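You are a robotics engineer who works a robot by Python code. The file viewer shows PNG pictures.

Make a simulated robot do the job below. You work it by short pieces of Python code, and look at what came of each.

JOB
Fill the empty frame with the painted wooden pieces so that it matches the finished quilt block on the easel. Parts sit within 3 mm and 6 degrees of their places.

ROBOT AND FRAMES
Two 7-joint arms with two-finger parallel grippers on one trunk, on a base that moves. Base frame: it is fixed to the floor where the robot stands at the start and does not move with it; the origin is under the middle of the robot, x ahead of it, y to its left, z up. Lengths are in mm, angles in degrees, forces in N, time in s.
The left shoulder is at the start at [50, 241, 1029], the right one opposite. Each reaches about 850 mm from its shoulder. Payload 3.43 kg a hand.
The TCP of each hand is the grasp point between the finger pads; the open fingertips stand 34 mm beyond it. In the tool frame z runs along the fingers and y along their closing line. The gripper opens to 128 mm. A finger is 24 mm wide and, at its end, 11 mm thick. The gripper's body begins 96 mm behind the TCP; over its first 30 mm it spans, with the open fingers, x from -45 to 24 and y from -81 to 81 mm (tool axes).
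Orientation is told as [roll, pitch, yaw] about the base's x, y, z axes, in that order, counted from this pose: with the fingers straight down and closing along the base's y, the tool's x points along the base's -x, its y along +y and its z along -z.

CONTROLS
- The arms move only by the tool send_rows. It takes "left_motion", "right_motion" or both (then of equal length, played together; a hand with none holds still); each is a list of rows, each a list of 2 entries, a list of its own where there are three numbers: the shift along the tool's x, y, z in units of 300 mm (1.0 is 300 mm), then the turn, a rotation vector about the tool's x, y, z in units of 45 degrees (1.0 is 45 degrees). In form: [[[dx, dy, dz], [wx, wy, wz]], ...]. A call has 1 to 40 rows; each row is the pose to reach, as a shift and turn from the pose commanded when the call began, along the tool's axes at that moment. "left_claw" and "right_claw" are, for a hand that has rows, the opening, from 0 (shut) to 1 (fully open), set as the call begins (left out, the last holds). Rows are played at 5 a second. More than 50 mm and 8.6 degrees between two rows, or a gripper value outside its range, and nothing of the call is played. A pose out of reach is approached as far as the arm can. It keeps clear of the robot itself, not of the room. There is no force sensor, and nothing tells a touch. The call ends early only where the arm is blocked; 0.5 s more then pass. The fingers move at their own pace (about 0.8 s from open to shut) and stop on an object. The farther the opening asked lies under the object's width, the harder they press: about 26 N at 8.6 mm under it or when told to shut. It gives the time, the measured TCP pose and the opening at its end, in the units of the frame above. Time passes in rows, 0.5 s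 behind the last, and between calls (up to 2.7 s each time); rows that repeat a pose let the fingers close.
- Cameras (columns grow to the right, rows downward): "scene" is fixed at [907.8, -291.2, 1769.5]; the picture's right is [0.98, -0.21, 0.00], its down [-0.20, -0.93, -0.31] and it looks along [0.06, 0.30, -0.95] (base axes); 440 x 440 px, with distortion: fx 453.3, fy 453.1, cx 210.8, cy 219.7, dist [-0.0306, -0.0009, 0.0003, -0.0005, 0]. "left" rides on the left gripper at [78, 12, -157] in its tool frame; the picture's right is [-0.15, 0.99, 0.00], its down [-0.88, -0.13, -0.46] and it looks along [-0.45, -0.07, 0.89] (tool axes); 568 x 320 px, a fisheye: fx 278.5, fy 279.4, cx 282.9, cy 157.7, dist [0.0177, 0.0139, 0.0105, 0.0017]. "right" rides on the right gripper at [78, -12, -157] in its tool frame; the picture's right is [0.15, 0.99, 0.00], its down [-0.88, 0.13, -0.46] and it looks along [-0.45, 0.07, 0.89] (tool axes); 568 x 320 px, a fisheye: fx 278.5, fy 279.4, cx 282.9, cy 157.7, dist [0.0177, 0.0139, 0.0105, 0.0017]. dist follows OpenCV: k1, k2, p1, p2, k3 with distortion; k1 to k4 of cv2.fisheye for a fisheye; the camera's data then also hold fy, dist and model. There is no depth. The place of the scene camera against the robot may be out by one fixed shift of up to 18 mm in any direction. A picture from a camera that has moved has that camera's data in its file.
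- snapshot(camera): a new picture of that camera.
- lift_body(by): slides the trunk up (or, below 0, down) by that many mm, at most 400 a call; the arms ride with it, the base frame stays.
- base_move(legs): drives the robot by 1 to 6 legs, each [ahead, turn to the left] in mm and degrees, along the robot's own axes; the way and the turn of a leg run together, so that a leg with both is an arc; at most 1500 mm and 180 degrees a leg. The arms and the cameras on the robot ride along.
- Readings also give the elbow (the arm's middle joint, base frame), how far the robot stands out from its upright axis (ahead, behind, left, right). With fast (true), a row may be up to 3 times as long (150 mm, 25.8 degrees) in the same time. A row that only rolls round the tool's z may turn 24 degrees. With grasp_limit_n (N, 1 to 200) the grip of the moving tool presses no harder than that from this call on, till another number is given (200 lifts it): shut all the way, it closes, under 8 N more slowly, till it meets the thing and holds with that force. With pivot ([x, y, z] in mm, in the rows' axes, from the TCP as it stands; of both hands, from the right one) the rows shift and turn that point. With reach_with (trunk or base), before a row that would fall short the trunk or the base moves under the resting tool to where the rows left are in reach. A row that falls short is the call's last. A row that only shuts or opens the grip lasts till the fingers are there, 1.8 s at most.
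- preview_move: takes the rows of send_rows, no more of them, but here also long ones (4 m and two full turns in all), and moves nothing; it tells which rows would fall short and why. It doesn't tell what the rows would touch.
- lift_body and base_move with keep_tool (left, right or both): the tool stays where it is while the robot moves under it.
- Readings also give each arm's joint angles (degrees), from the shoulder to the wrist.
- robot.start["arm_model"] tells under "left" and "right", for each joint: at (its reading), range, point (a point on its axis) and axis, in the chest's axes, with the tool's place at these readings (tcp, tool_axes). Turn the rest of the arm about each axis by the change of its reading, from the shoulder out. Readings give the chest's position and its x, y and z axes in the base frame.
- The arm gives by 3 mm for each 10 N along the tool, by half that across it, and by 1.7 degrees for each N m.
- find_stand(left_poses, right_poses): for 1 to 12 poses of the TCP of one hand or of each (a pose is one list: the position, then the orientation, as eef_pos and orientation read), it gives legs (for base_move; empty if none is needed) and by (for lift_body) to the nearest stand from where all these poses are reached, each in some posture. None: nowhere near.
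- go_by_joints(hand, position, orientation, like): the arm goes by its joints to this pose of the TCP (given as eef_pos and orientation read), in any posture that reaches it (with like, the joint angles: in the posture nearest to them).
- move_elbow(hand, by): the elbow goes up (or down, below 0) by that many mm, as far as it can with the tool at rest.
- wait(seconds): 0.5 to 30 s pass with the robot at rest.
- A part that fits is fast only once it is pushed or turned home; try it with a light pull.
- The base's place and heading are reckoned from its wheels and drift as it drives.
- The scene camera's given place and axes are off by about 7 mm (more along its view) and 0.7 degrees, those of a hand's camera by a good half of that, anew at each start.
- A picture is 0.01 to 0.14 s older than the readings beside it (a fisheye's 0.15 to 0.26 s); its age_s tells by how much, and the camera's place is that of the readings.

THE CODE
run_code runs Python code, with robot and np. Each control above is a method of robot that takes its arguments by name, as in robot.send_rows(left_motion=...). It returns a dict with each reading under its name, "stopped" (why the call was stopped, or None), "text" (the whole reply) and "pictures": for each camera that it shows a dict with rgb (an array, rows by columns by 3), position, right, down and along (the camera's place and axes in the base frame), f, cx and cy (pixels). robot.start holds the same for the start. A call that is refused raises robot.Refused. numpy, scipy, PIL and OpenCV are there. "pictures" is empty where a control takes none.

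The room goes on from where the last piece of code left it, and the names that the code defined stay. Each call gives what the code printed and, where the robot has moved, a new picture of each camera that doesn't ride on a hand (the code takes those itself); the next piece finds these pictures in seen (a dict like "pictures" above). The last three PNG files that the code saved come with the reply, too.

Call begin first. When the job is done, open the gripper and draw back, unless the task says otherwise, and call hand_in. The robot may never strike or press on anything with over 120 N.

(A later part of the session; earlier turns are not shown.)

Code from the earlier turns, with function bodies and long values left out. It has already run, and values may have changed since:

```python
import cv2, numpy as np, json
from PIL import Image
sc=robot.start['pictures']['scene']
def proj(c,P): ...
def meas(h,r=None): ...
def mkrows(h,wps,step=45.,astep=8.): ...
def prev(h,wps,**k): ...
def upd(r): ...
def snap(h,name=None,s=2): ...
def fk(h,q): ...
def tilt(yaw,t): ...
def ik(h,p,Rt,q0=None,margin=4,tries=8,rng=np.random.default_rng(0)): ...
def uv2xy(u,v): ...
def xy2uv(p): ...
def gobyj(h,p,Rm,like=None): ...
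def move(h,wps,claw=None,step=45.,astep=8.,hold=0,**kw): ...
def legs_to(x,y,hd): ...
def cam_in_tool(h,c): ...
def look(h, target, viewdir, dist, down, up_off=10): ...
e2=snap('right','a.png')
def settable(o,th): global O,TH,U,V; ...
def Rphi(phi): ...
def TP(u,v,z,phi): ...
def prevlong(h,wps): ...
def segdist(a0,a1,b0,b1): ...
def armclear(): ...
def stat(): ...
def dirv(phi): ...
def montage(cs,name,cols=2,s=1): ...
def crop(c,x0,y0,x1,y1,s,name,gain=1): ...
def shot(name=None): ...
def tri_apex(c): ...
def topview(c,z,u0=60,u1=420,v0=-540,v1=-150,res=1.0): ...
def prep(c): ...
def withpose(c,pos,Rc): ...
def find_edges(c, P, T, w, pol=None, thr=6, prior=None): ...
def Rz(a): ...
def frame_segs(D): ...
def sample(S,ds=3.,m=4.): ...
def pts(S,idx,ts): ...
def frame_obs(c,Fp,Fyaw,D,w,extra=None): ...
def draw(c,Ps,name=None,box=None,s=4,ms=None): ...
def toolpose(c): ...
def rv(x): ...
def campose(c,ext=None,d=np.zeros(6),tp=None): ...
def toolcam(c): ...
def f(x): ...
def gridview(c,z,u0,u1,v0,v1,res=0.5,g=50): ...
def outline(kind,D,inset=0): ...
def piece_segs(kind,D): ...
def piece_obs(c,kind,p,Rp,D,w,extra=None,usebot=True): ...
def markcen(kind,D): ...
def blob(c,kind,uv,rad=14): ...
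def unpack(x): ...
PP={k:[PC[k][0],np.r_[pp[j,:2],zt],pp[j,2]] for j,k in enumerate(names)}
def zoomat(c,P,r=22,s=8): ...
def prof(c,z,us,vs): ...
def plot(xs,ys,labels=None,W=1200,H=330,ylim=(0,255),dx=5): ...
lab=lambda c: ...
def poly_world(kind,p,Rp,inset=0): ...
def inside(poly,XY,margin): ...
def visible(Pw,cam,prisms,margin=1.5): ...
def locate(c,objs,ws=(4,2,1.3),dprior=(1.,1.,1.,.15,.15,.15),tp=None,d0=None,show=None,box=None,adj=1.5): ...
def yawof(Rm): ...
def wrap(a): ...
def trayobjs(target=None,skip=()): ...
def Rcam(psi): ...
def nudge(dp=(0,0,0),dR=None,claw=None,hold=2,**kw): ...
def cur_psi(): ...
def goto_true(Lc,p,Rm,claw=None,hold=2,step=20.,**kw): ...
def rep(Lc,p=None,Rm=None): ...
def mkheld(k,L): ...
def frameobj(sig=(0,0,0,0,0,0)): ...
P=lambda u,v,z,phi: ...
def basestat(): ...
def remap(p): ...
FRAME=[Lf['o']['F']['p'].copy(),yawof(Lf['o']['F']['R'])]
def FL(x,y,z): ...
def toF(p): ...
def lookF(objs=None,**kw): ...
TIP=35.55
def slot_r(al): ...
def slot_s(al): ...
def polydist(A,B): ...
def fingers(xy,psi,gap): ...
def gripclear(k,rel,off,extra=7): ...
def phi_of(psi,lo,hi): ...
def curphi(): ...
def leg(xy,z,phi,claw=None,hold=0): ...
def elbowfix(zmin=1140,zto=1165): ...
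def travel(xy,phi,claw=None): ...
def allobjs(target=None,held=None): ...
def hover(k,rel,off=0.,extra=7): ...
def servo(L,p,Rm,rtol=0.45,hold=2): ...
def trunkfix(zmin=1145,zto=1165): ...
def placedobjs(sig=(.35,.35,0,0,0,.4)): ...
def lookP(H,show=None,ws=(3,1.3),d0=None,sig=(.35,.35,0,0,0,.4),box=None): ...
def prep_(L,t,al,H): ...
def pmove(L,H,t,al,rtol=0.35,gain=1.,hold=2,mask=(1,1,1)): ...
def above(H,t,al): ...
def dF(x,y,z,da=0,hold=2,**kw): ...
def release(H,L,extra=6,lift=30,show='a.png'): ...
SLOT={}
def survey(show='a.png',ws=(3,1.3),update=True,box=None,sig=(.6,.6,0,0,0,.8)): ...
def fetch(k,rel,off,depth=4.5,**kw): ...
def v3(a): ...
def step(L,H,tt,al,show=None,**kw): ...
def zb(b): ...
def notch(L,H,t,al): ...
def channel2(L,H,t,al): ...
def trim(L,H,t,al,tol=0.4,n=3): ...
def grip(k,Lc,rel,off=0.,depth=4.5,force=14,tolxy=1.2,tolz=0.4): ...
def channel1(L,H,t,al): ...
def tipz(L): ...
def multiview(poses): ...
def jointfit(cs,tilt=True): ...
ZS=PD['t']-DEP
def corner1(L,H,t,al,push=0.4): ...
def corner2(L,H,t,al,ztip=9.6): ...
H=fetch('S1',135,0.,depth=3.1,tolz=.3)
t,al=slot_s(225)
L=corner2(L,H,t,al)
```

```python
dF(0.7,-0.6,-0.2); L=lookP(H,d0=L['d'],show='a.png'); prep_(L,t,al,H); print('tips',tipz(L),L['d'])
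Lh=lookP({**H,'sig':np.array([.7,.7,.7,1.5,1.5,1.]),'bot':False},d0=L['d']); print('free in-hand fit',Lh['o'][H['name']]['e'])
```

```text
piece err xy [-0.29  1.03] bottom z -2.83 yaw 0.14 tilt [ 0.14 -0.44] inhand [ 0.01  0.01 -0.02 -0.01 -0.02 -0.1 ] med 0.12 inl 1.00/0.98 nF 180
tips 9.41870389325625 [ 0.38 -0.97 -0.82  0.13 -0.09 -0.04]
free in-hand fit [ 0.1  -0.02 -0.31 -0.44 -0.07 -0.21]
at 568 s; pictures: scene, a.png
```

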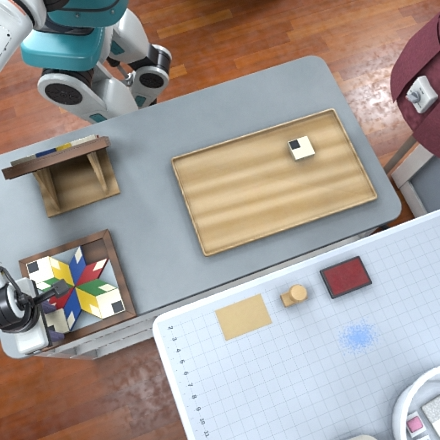

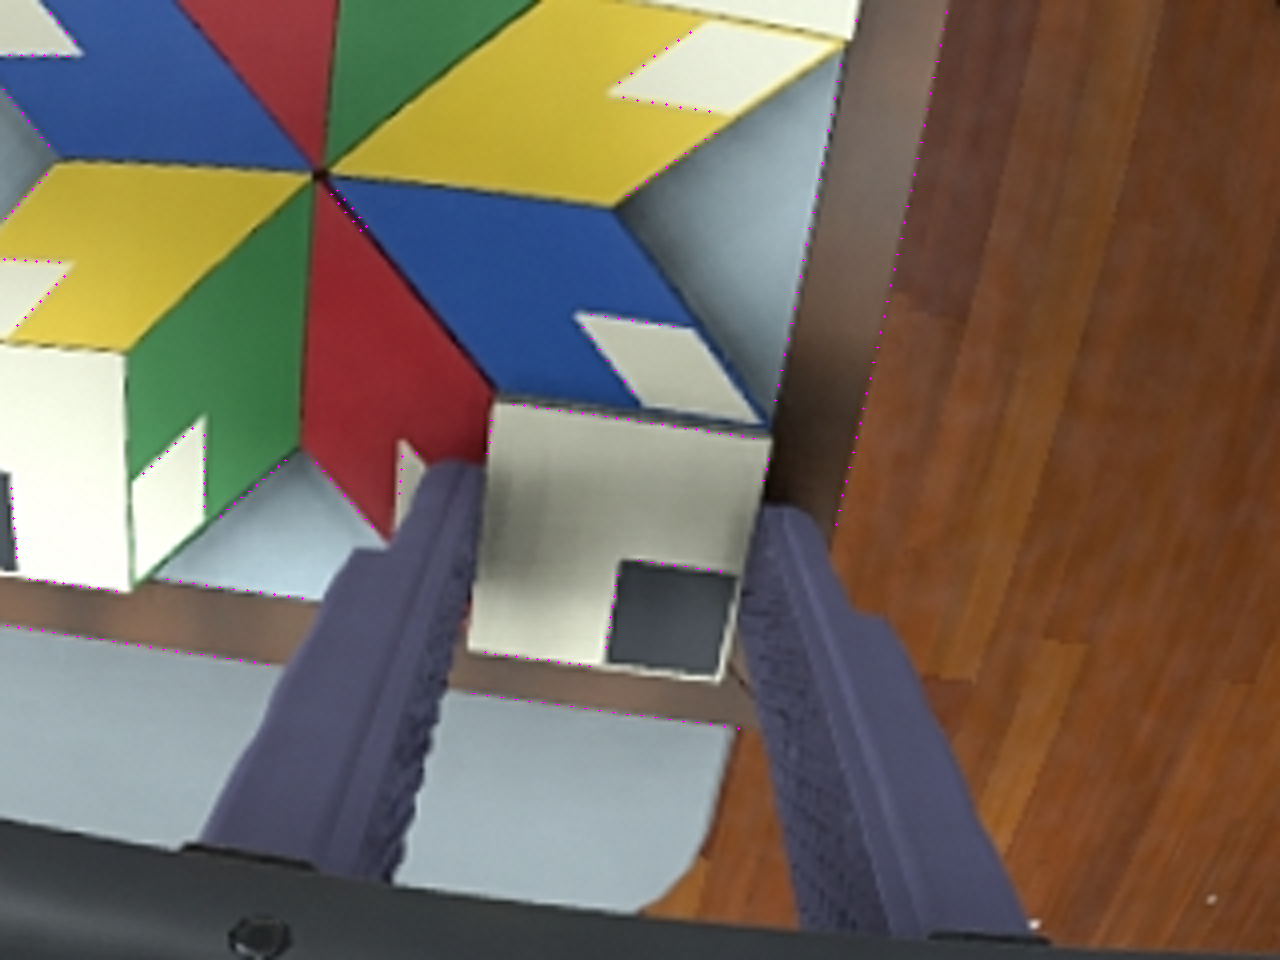

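```python
L=release(H,L,extra=5,show='c.png')
H=fetch('S2',-135,0.,depth=3.1,tolz=.4)
t,al=slot_s(45); SLOT['S2']=(t,al)
L=above(H,t+[0,0,18],al)
```

```text
med 0.10 F n 176 inl 0.98 d [ 0.47 -0.27  0.18  0.11 -0.14 -0.16]
B1 err [-0.06  0.04] yaw -0.15 n 22 inl 1.00 sd [0.19 0.22 0.56]
Y1 err [-0.02  0.5 ] yaw -0.07 n 24 inl 1.00 sd [0.22 0.18 0.52]
G2 err [-0.05  0.68] yaw -0.10 n 24 inl 0.58 sd [0.26 0.22 0.63]
R2 err [0.4  0.81] yaw -0.11 n 18 inl 1.00 sd [0.25 0.3  0.59]
B2 err [ 0.29 -0.04] yaw -0.35 n 14 inl 1.00 sd [0.23 0.24 0.64]
Y2 err [0.16 0.01] yaw -0.37 n 24 inl 1.00 sd [0.22 0.17 0.49]
G1 err [-0.05  0.13] yaw 0.04 n 0 inl 0.00 sd [0.6 0.6 0.8]
R1 err [-0.39  0.07] yaw 0.47 n 0 inl 0.00 sd [0.6 0.6 0.8]
S3 err [0.22 0.45] yaw 0.19 n 38 inl 1.00 sd [0.13 0.14 0.3 ]
S4 err [-0.22  0.33] yaw -0.02 n 2 inl 1.00 sd [0.59 0.33 0.73]
S1 err [0.49 1.02] yaw 0.17 n 38 inl 1.00 sd [0.15 0.11 0.28]
uvz [ 786.71 -261.9 ] 806.7 ori [-0.1, 0.3, -171.1] err [-0.16 -0.66 -0.49] gap 58.1 q [86.6, 38.3, -107.9, 62.1, -82.8, 70.8, -1.2] elbow z 1137.8 clear [201, 226] chest [826.0, 652.5, 1159.6] [826.6, 654.5, -15.4]
med 0.13 n 104 sd [1.2  1.2  0.39]
[ 0.72  0.32  0.61 -0.01 -0.03  0.  ] [-1.28 -0.57  0.    0.    0.   -0.02] 1.0
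med 0.12 n 104 sd [1.2  1.2  0.36] err [1.55 0.43 1.14] rot [0.15 0.11 0.15]
med 0.15 n 103 sd [1.2  1.2  0.35] err [ 1.39 -0.79  0.51] rot [0.18 0.11 0.17]
med 0.13 n 104 sd [1.2  1.2  0.33] err [-0.02 -1.04  0.46] rot [0.14 0.12 0.15]
med 0.14 n 104 sd [1.2  1.2  0.35] err [ 0.85 -0.37 -0.51] rot [0.16 0.09 0.12]
med 0.13 n 102 sd [1.2  1.2  0.34] err [ 0.05 -0.06 -0.65] rot [0.15 0.1  0.12]
med 0.15 n 102 sd [1.2  1.2  0.35] err [ 0.12 -0.1  -0.55] rot [0.15 0.1  0.12]
med 0.12 n 103 sd [1.2  1.2  0.34] err [ 0.16  0.   -0.56] rot [0.15 0.1  0.12]
med 0.14 n 103 sd [1.2  1.2  0.35] err [ 0.13  0.   -0.44] rot [0.15 0.09 0.12]
gap 51.0 in hand [ 4.61 -0.32 32.56] -135.2099321821229 depth 2.9889703400840304
med 0.24 n 56 sd [1. 1. 1.]
after lift [ 0.01  0.01 -0.75 -0.25 -1.39  0.23] 0.7142857142857143 51.0
Traceback (most recent call last):
  File "code91", line 3, in <module>
    H=fetch('S2',-135,0.,depth=3.1,tolz=.4)
  File "code66", line 3, in fetch
    Lc=hover(k,rel,off); H=grip(k,Lc,rel,off,depth=depth,**kw)
                           ~~~~^^^^^^^^^^^^^^^^^^^^^^^^^^^^^^^
  File "code76", line 17, in grip
    assert o['inl']>0.8
           ^^^^^^^^^^^^
AssertionError
at 589 s; pictures: scene, c.png, a.png, b.png
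```

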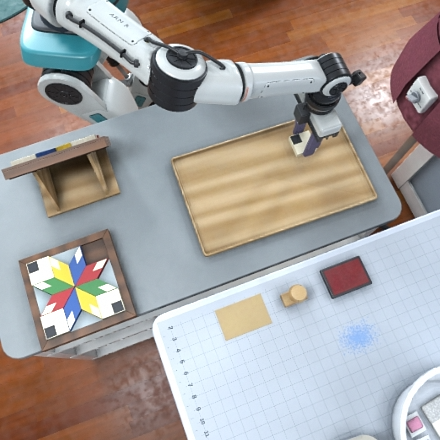

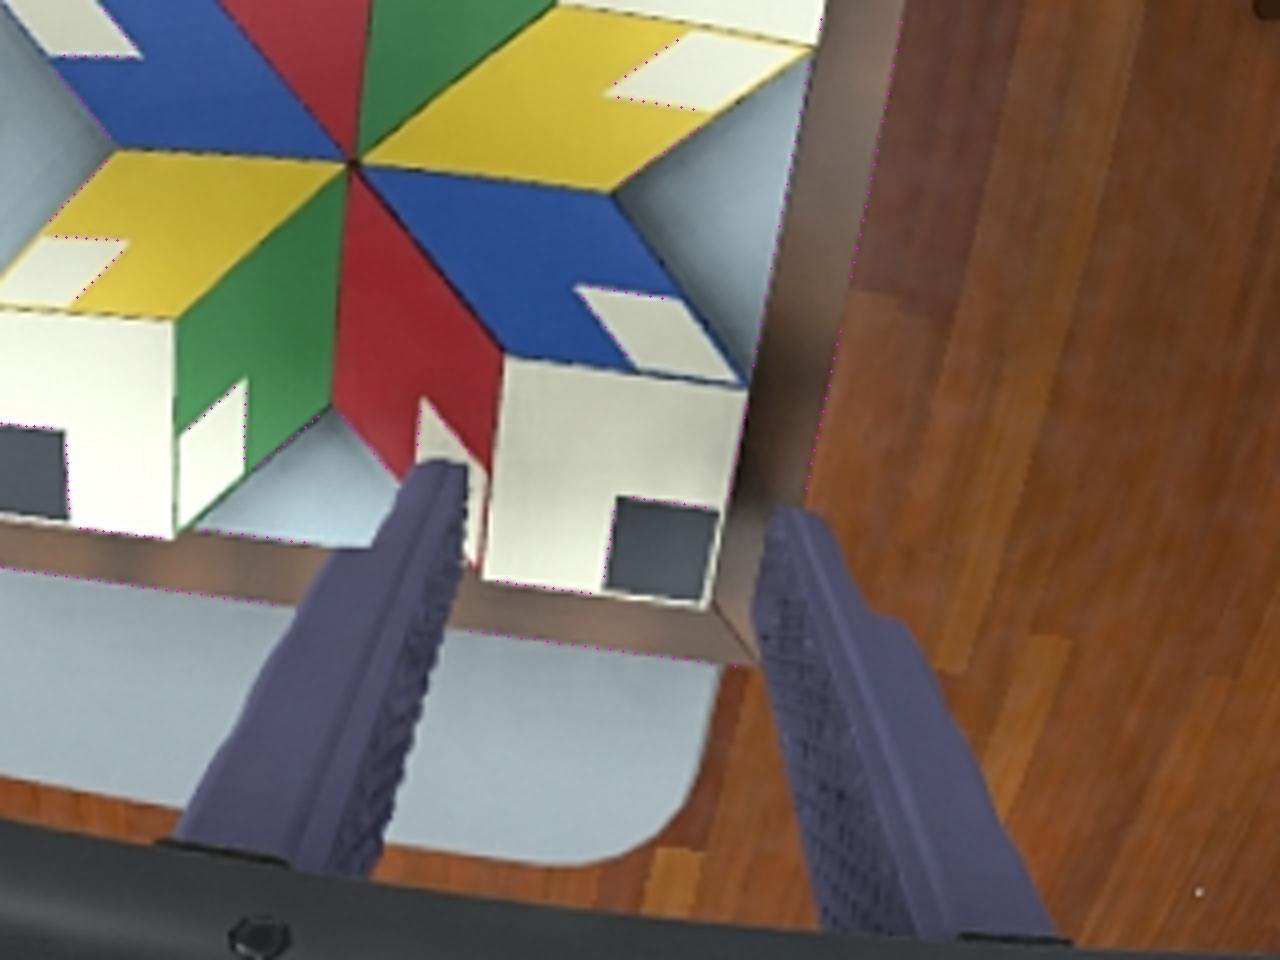

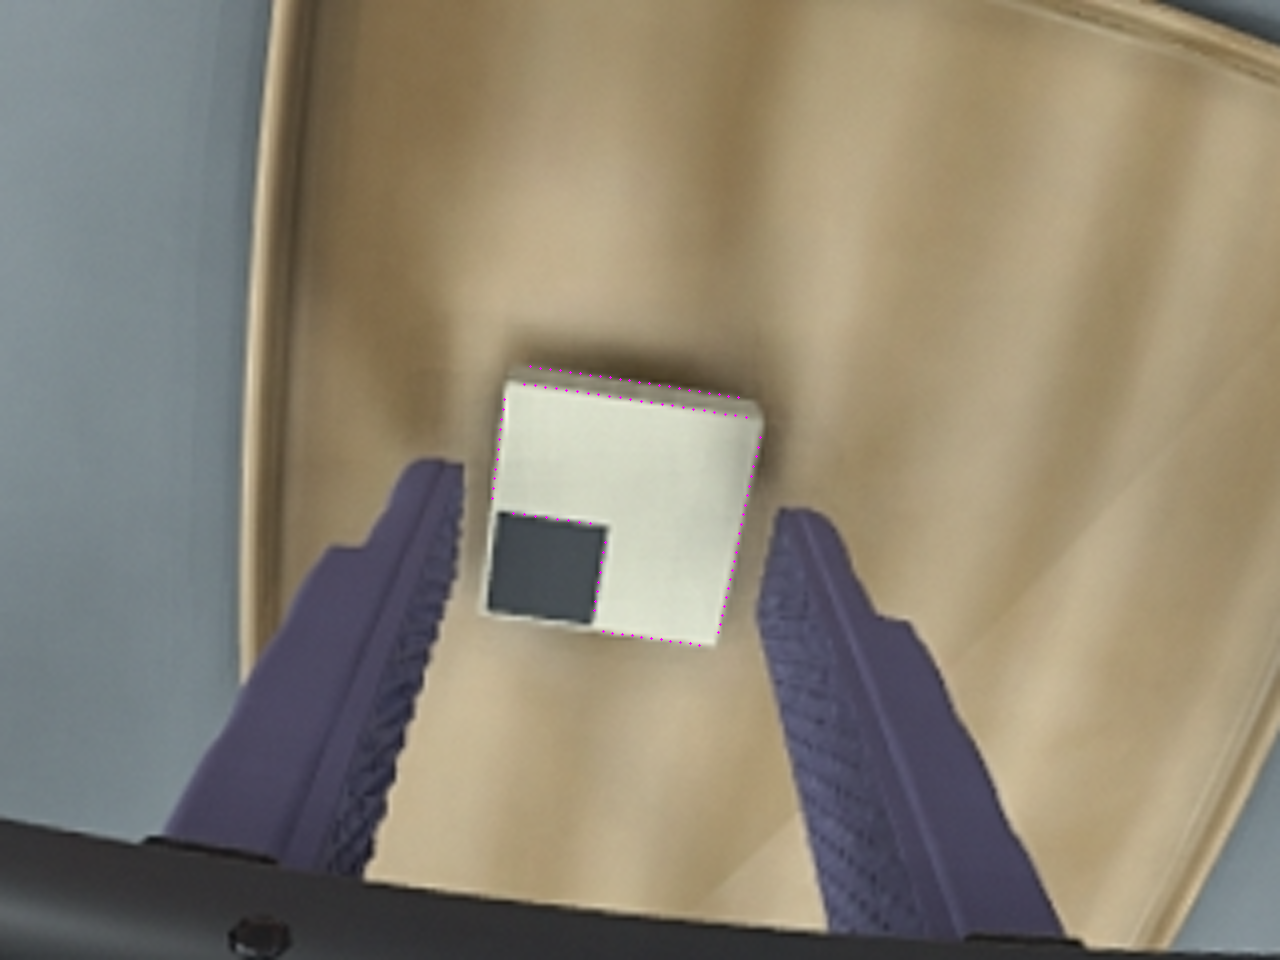

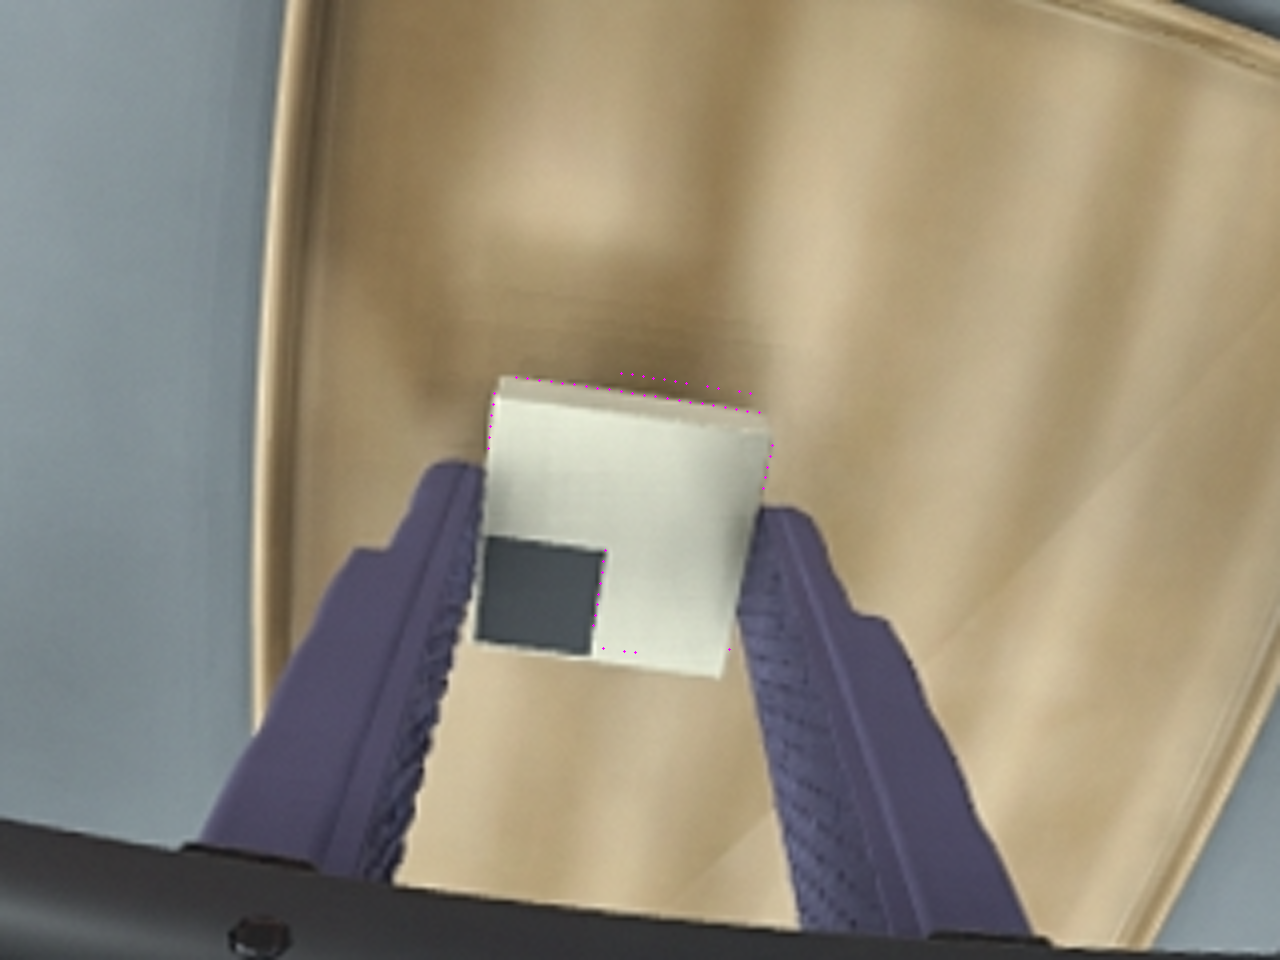

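```python
Rh=np.diag([1.,-1,-1]).T@Rz(135.1)
H=dict(name='S2',kind='s',p=np.array([0.7,-0.3,32.0]),R=Rh,held=True,sig=np.array([1.5,.5,.4,.15,.15,.6]),bot=True)
print(yawof(Rh))
L3=locate(shot(),{'S2':H},ws=(2.5,1.3),show='b.png'); o=L3['o']['S2']; print(o['pl'],o['e'],o['inl'],o['n'],o['med'])
assert o['inl']>0.85
H.update(p=o['pl'].copy(),R=o['Rl'].copy(),sig=np.array([.5,.5,.12,.15,.15,.6]),bot=False); del PP['S2']
H['R']=np.diag([1.,-1,-1])@Rz(-yawof(H['R'])); print('depth',TIP-H['p'][2],yawof(H['R']))
trunkfix()
t,al=slot_s(45); SLOT['S2']=(t,al)
L=above(H,t+[0,0,18],al)
```

```text
-135.1
[ 0.7  -0.34 32.28] [-0.   -0.04  0.28  0.01  0.09 -0.1 ] 0.95 80 0.16022162430281067
depth 3.265697105315745 -135.19579279255677
uvz [ 237.93 -331.62] 827.5 ori [-0.1, -0.1, 100.1] err [ 2.29 -2.23 -1.38] gap 51.0 q [90.3, 130.4, -108.8, 104.4, -94.9, 72.2, 39.4] elbow z 1159.9 clear [214, 153] chest [825.2, 652.9, 1166.5] [826.6, 654.6, -15.4]
piece err xy [ 1.58 -0.91] bottom z 19.27 yaw -0.04 tilt [-0.02 -0.11] inhand [-0.01  0.    0.01 -0.    0.02 -0.06] med 0.10 inl 1.00/0.93 nF 165
d [ 0.44  1.3  -0.09  0.05  0.05 -0.08]
at 596 s; pictures: scene, b.png, a.png
```

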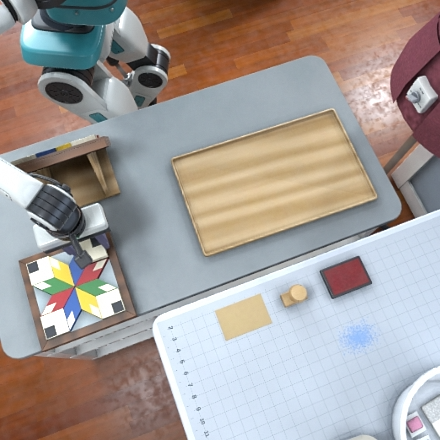

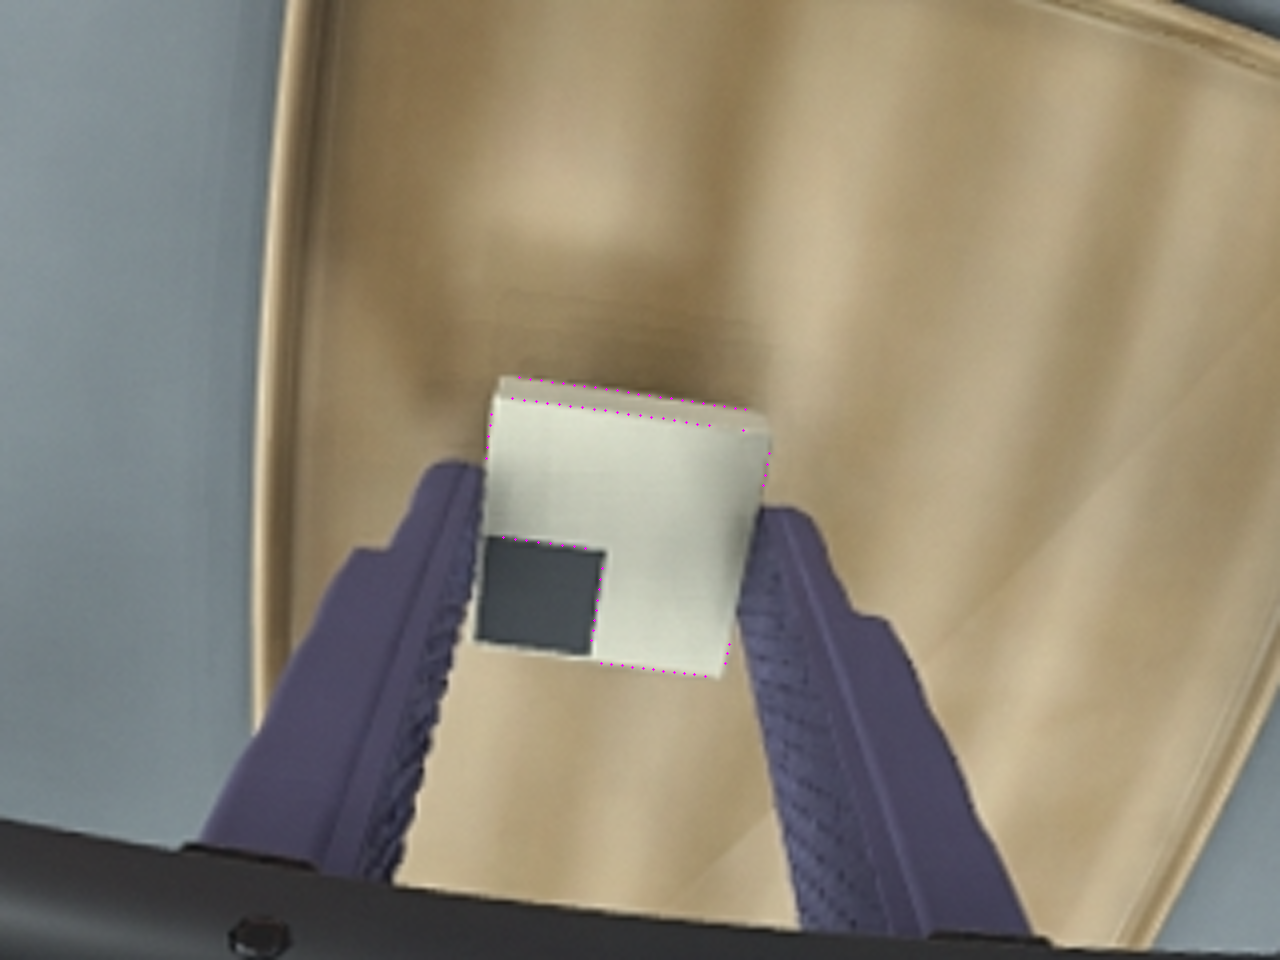

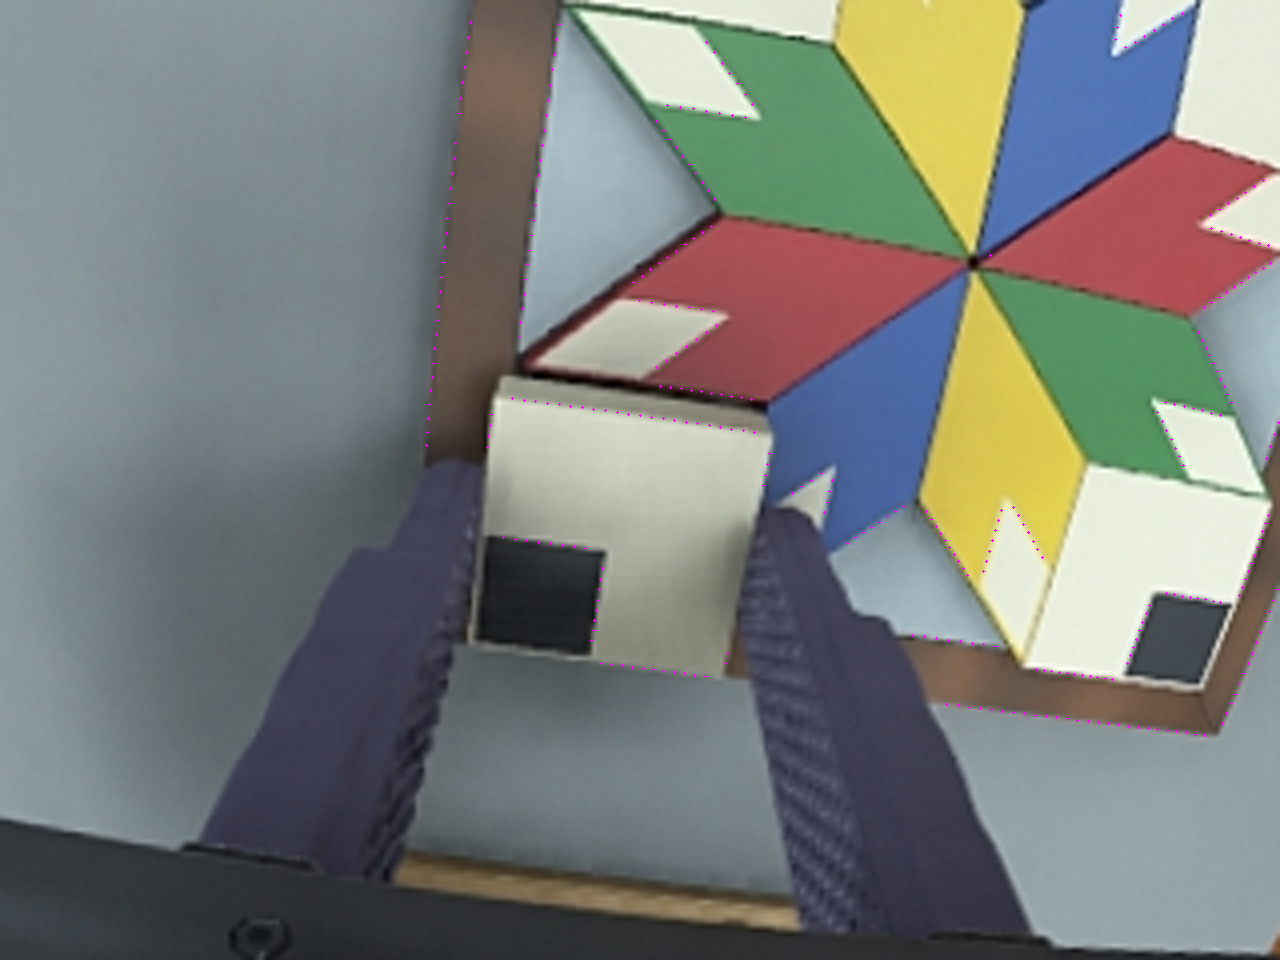

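```python
L=corner1(L,H,t,al)
assert ((L['pp']-t)*np.r_[np.sign(dirv(al)),0])[:2].max()<0.1
L=corner2(L,H,t,al); stat()
```

```text
piece err xy [2.07 2.19] bottom z 12.64 yaw -0.05 tilt [ 0.05 -0.14] inhand [ 0.02  0.01  0.01  0.    0.03 -0.08] med 0.10 inl 1.00/0.93 nF 165
piece err xy [2.16 2.42] bottom z 2.71 yaw -0.14 tilt [-0.01 -0.17] inhand [ 0.03  0.01 -0.01 -0.01 -0.01  0.04] med 0.10 inl 1.00/0.91 nF 182
piece err xy [1.32 0.54] bottom z 1.66 yaw -0.09 tilt [-0.02 -0.19] inhand [ 0.03 -0.01 -0.   -0.01 -0.01 -0.  ] med 0.09 inl 1.00/0.93 nF 178
  outward [1.32 0.54]
piece err xy [-0.01 -0.16] bottom z 1.42 yaw -0.11 tilt [-0.06 -0.17] inhand [ 0.01 -0.    0.   -0.    0.    0.02] med 0.10 inl 1.00/0.91 nF 183
  outward [-0.01 -0.16]
piece err xy [ 0.01 -0.08] bottom z 1.45 yaw -0.12 tilt [-0.03 -0.17] inhand [ 0.01  0.01 -0.   -0.01 -0.    0.01] med 0.09 inl 1.00/0.91 nF 183
  outward [ 0.01 -0.08]
piece err xy [-0.95 -0.48] bottom z 0.07 yaw -0.07 tilt [-0.01 -0.15] inhand [ 0.01  0.01  0.   -0.01 -0.    0.03] med 0.09 inl 1.00/0.92 nF 185
  outward [-0.95 -0.48]
B1 [-0.32  0.    0.05]; Y1 [-0.47 -0.12  0.11]; G2 [-0.08  0.37 -0.26]; R2 [-0.08  0.44  0.16]; B2 [0.16 0.11 0.58]; Y2 [ 0.  0. -0.]; G1 [-0.31 -0.09  0.15]; R1 [-0.14 -0.2  -0.28]; S3 [-0.46  0.1   0.02]; S4 [ 0.  0. -0.]; S1 [-0.07 -0.21  0.08]; piece err xy [-0.88 -0.28] bottom z -0.71 yaw -0.12 tilt [-0.   -0.07] inhand [ 0.01  0.01 -0.   -0.01 -0.01  0.04] med 0.09 inl 1.00/0.93 nF 184
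tips 10.91976373526866 lag 1.0034709166140718
piece err xy [-0.95 -0.26] bottom z -1.93 yaw -0.10 tilt [ 0.06 -0.12] inhand [ 0.01  0.01 -0.   -0.01 -0.01  0.03] med 0.09 inl 1.00/0.96 nF 183
tips 9.701695565535104 lag -0.09626899475519468
free in-hand fit [-0.    0.01  0.03 -0.28 -0.03 -0.03]
uvz [ 235.67 -331.2 ] 807.9 ori [-0.1, -0.1, 100.1] err [ 2.54 -2.39  0.45] gap 51.0 q [92.7, 129.9, -113.7, 102.7, -96.7, 69.6, 39.0] elbow z 1154.9 clear [207, 139] chest [825.6, 653.5, 1168.5] [826.6, 654.5, -15.4]
at 602 s; pictures: scene, a.png, b.png
```

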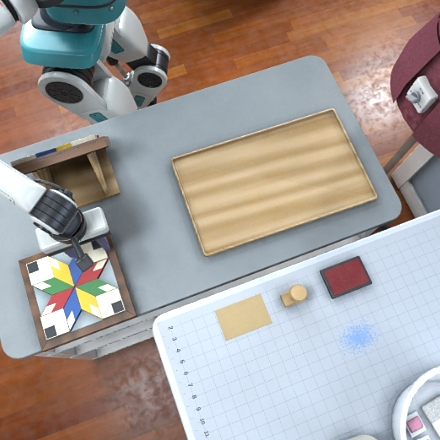

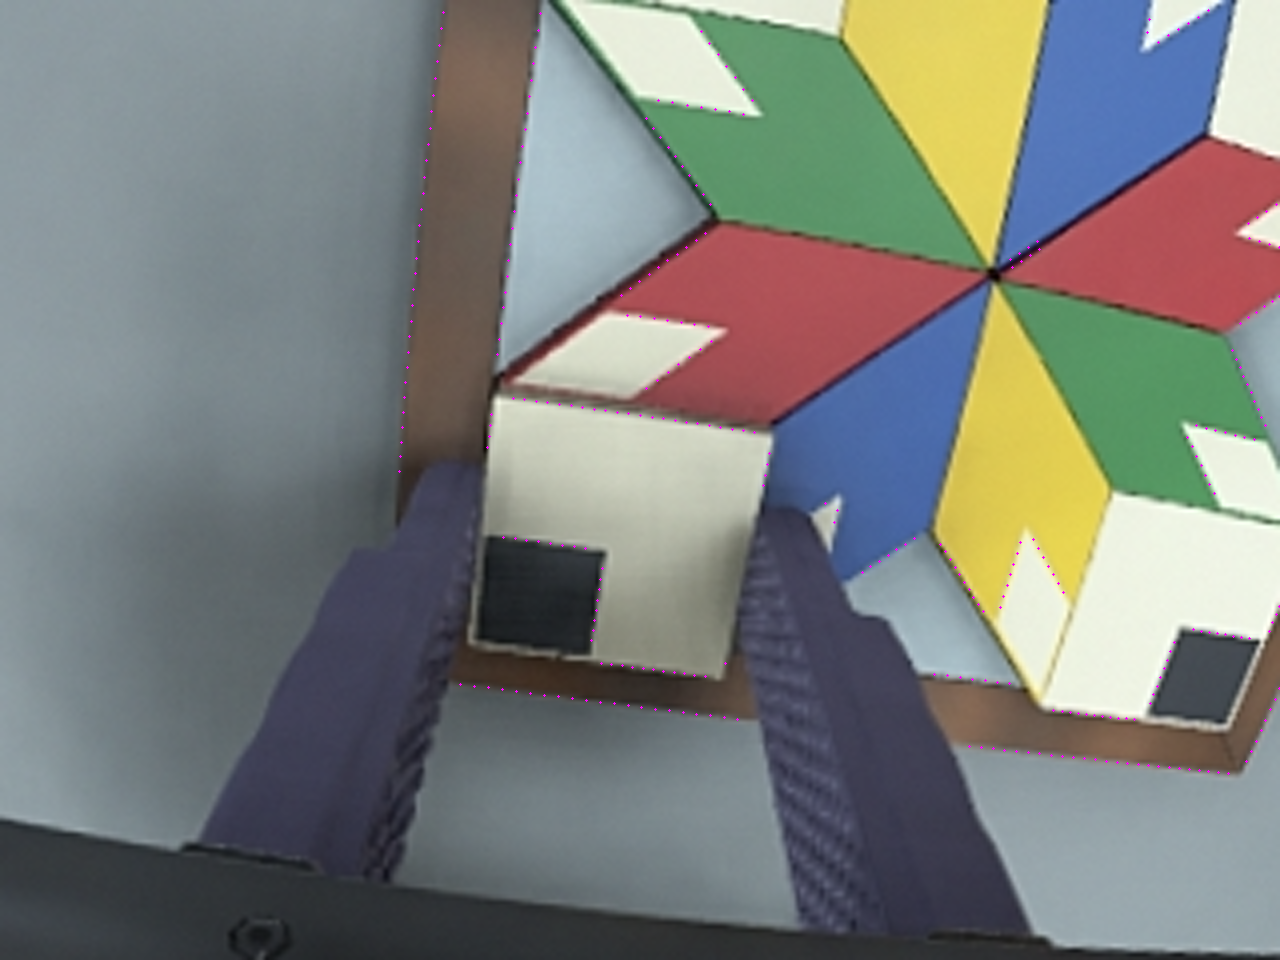

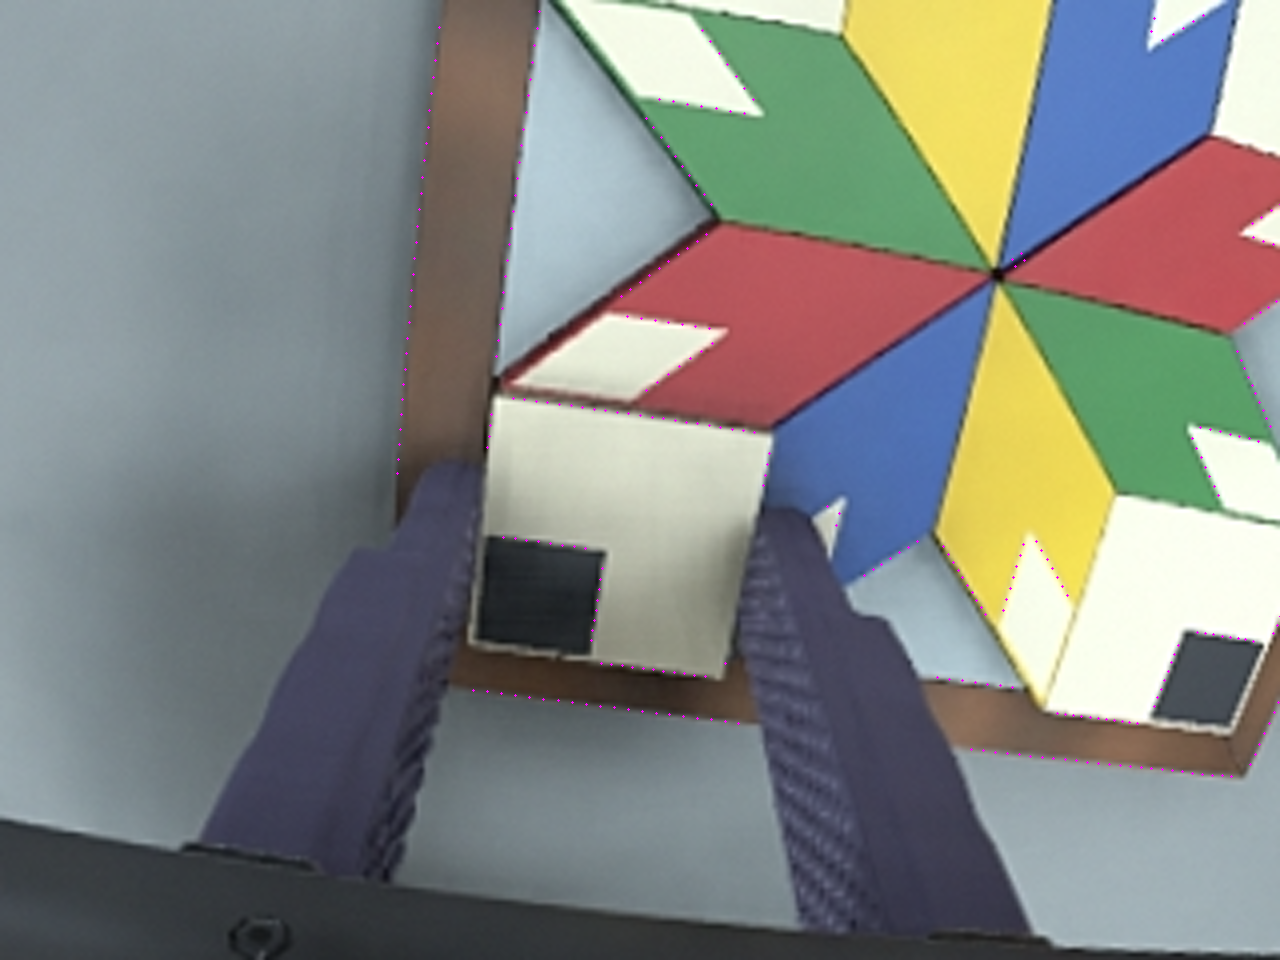

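```python
L=release(H,L,extra=5,show='c.png')
cs=multiview([(0,-10,850,-90),(-10,0,850,-180),(-10,-10,845,-135),(10,-10,845,-45),(10,0,850,0),(0,10,850,80),(70,0,850,0)])
J=jointfit(cs); montage(cs[:2]+cs[4:6],'a.png',s=1.4)
print('max xy error',max(np.linalg.norm((p-SLOT[k][0])[:2]) for k,(p,a) in J.items()),'max turn',max(abs(wrap(a-SLOT[k][1])) for k,(p,a) in J.items()))
```

```text
med 0.08 F n 184 inl 0.95 d [-0.28  0.55 -0.62  0.02  0.03 -0.05]
B1 err [-0.73 -0.06] yaw 0.24 n 18 inl 1.00 sd [0.2  0.27 0.56]
Y1 err [-0.58  0.63] yaw 0.05 n 24 inl 1.00 sd [0.22 0.19 0.51]
G2 err [-0.42  0.71] yaw -0.34 n 24 inl 1.00 sd [0.22 0.2  0.56]
R2 err [-0.05  0.57] yaw 0.02 n 24 inl 1.00 sd [0.18 0.23 0.52]
B2 err [0.1  0.15] yaw -0.61 n 8 inl 1.00 sd [0.27 0.37 0.72]
Y2 err [0.16 0.01] yaw -0.37 n 0 inl 0.00 sd [0.6 0.6 0.8]
G1 err [-0.5  0.2] yaw 0.45 n 24 inl 1.00 sd [0.21 0.22 0.51]
R1 err [-0.43 -0.02] yaw 0.30 n 14 inl 1.00 sd [0.23 0.24 0.62]
S3 err [-0.25  0.63] yaw 0.18 n 38 inl 1.00 sd [0.13 0.15 0.32]
S4 err [-0.22  0.23] yaw 0.05 n 0 inl 0.00 sd [0.6 0.6 0.8]
S1 err [0.45 0.94] yaw 0.29 n 20 inl 1.00 sd [0.17 0.21 0.55]
S2 err [-0.87 -0.32] yaw -0.24 n 38 inl 1.00 sd [0.12 0.14 0.28]
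median residual 0.11656755892857677
B1 err xy [-0.67 -0.55] top z 9.44 +-0.34 tilt [-0.67 -0.98] yaw 0.02 n 148
Y1 err xy [-0.3   0.27] top z 9.33 +-0.30 tilt [-0.64  0.61] yaw 0.09 n 148
G2 err xy [0.16 0.29] top z 9.28 +-0.34 tilt [-0.66  0.21] yaw -0.06 n 135
R2 err xy [0.21 0.37] top z 9.11 +-0.37 tilt [-0.8  -0.67] yaw 0.43 n 126
B2 err xy [0.42 0.24] top z 9.03 +-0.34 tilt [0.03 0.35] yaw 0.52 n 149
Y2 err xy [0.19 0.06] top z 9.23 +-0.30 tilt [ 0.98 -1.35] yaw -0.25 n 148
G1 err xy [-0.17 -0.1 ] top z 9.15 +-0.33 tilt [-0.68  0.78] yaw 0.17 n 148
R1 err xy [-0.49 -0.31] top z 9.07 +-0.34 tilt [0.96 0.29] yaw -0.31 n 148
S3 err xy [0.09 0.21] top z 9.38 +-0.25 tilt [0.25 0.27] yaw 0.29 n 169
S4 err xy [-0.23  0.27] top z 9.20 +-0.26 tilt [0.32 0.12] yaw -0.11 n 192
S1 err xy [0.62 0.61] top z 9.21 +-0.27 tilt [ 0.02 -0.1 ] yaw 0.63 n 197
S2 err xy [-0.71 -0.61] top z 9.25 +-0.24 tilt [0.18 0.08] yaw -0.14 n 200
max xy error 0.9367903819305665 max turn 0.629718971134821
at 623 s; pictures: scene, c.png, a.png
```

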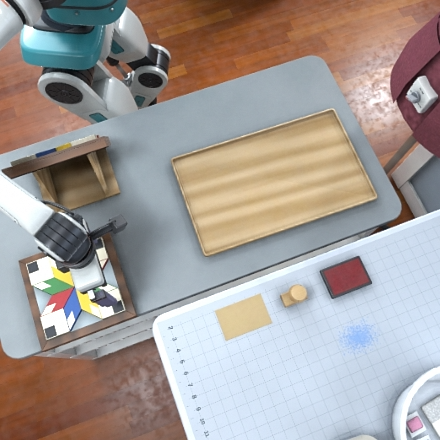

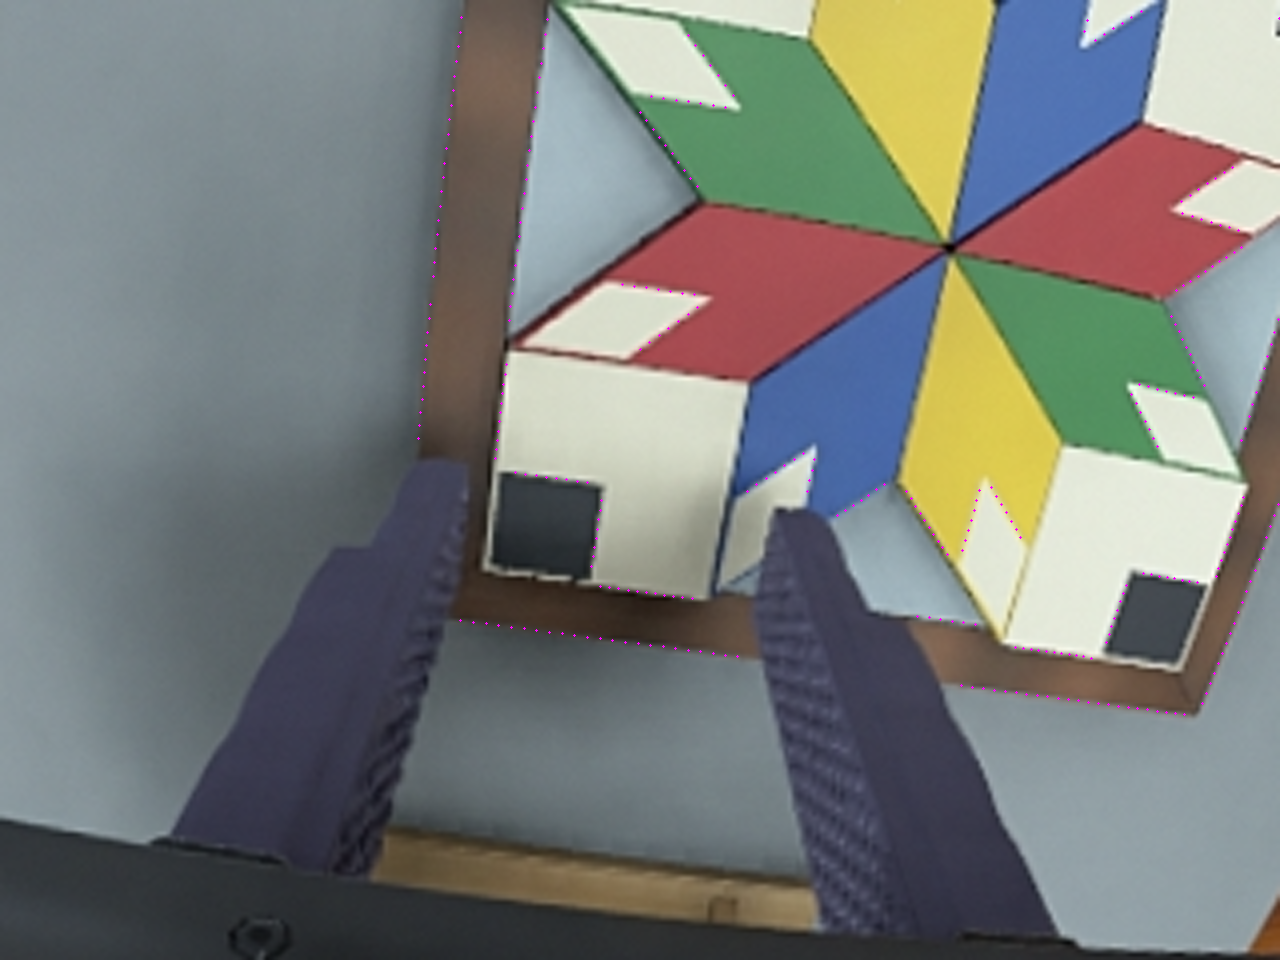

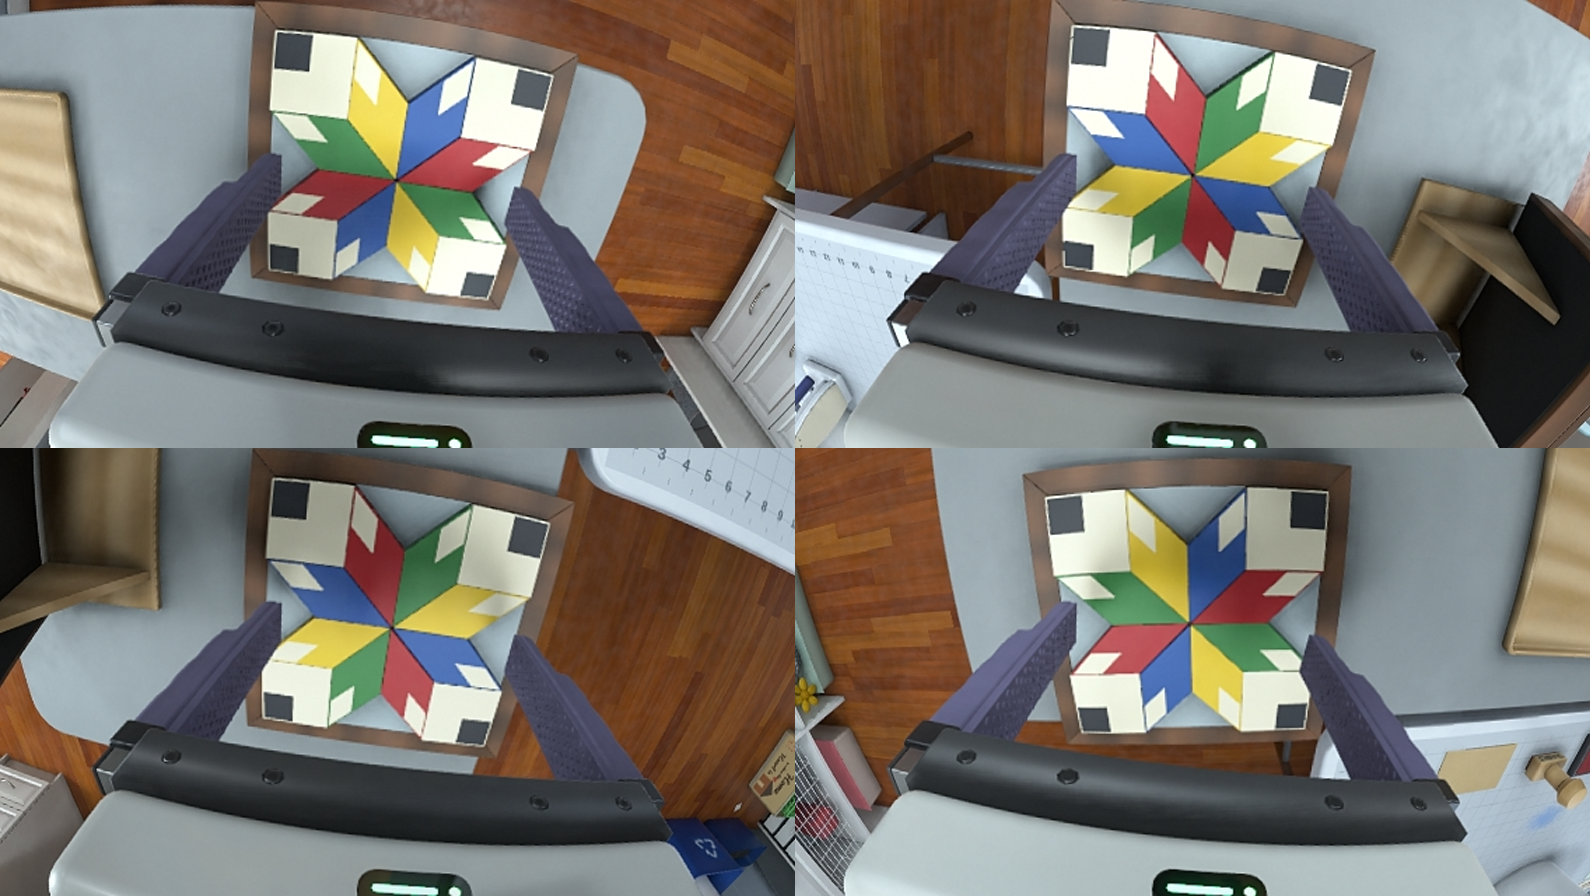

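```python
travel(uv2xy(600,-330),-60,claw=1)
leg(uv2xy(720,-130),950,-60,hold=2); stat()
r=upd(robot.wait(seconds=3))
s1=robot.snapshot(camera='scene')['pictures']['scene']['rgb']
montage([sc['rgb'],s1],'b.png',s=1.7)
easel=cv2.resize(np.ascontiguousarray(e2['rgb'][22:192,197:367][::-1,::-1]),(600,600),interpolation=cv2.INTER_CUBIC)
cc=locate(cs[5],{'F':frameobj(),**placedobjs()},dprior=(1.5,1.5,1.5,.12,.12,.2))['cam']
g=np.linspace(-115,115,600); XX,YY=np.meshgrid(g,-g); P=np.c_[XX.ravel(),YY.ravel(),np.full(XX.size,ZS)]@Rz(FRAME[1]).T+FRAME[0]
uv=proj(cc,P).reshape(600,600,2).astype(np.float32)
Image.fromarray(np.hstack([easel,cv2.remap(cc['rgb'],uv[...,0],uv[...,1],cv2.INTER_CUBIC)])).save('a.png')
print(r['right_finger_gap'],r['left_finger_gap'])
```

```text
uvz [ 722.27 -131.16] 951.8 ori [-0.2, 0.3, 130.7] err [ 2.44 -0.72  1.8 ] gap 128.3 q [100.7, 49.6, -99.2, 103.5, -83.8, 87.2, 87.2] elbow z 1199.2 clear [225, 258] chest [825.3, 653.1, 1161.2] [826.6, 654.5, -15.4]
128.3 127.9
at 631 s; pictures: scene, b.png, a.png
```

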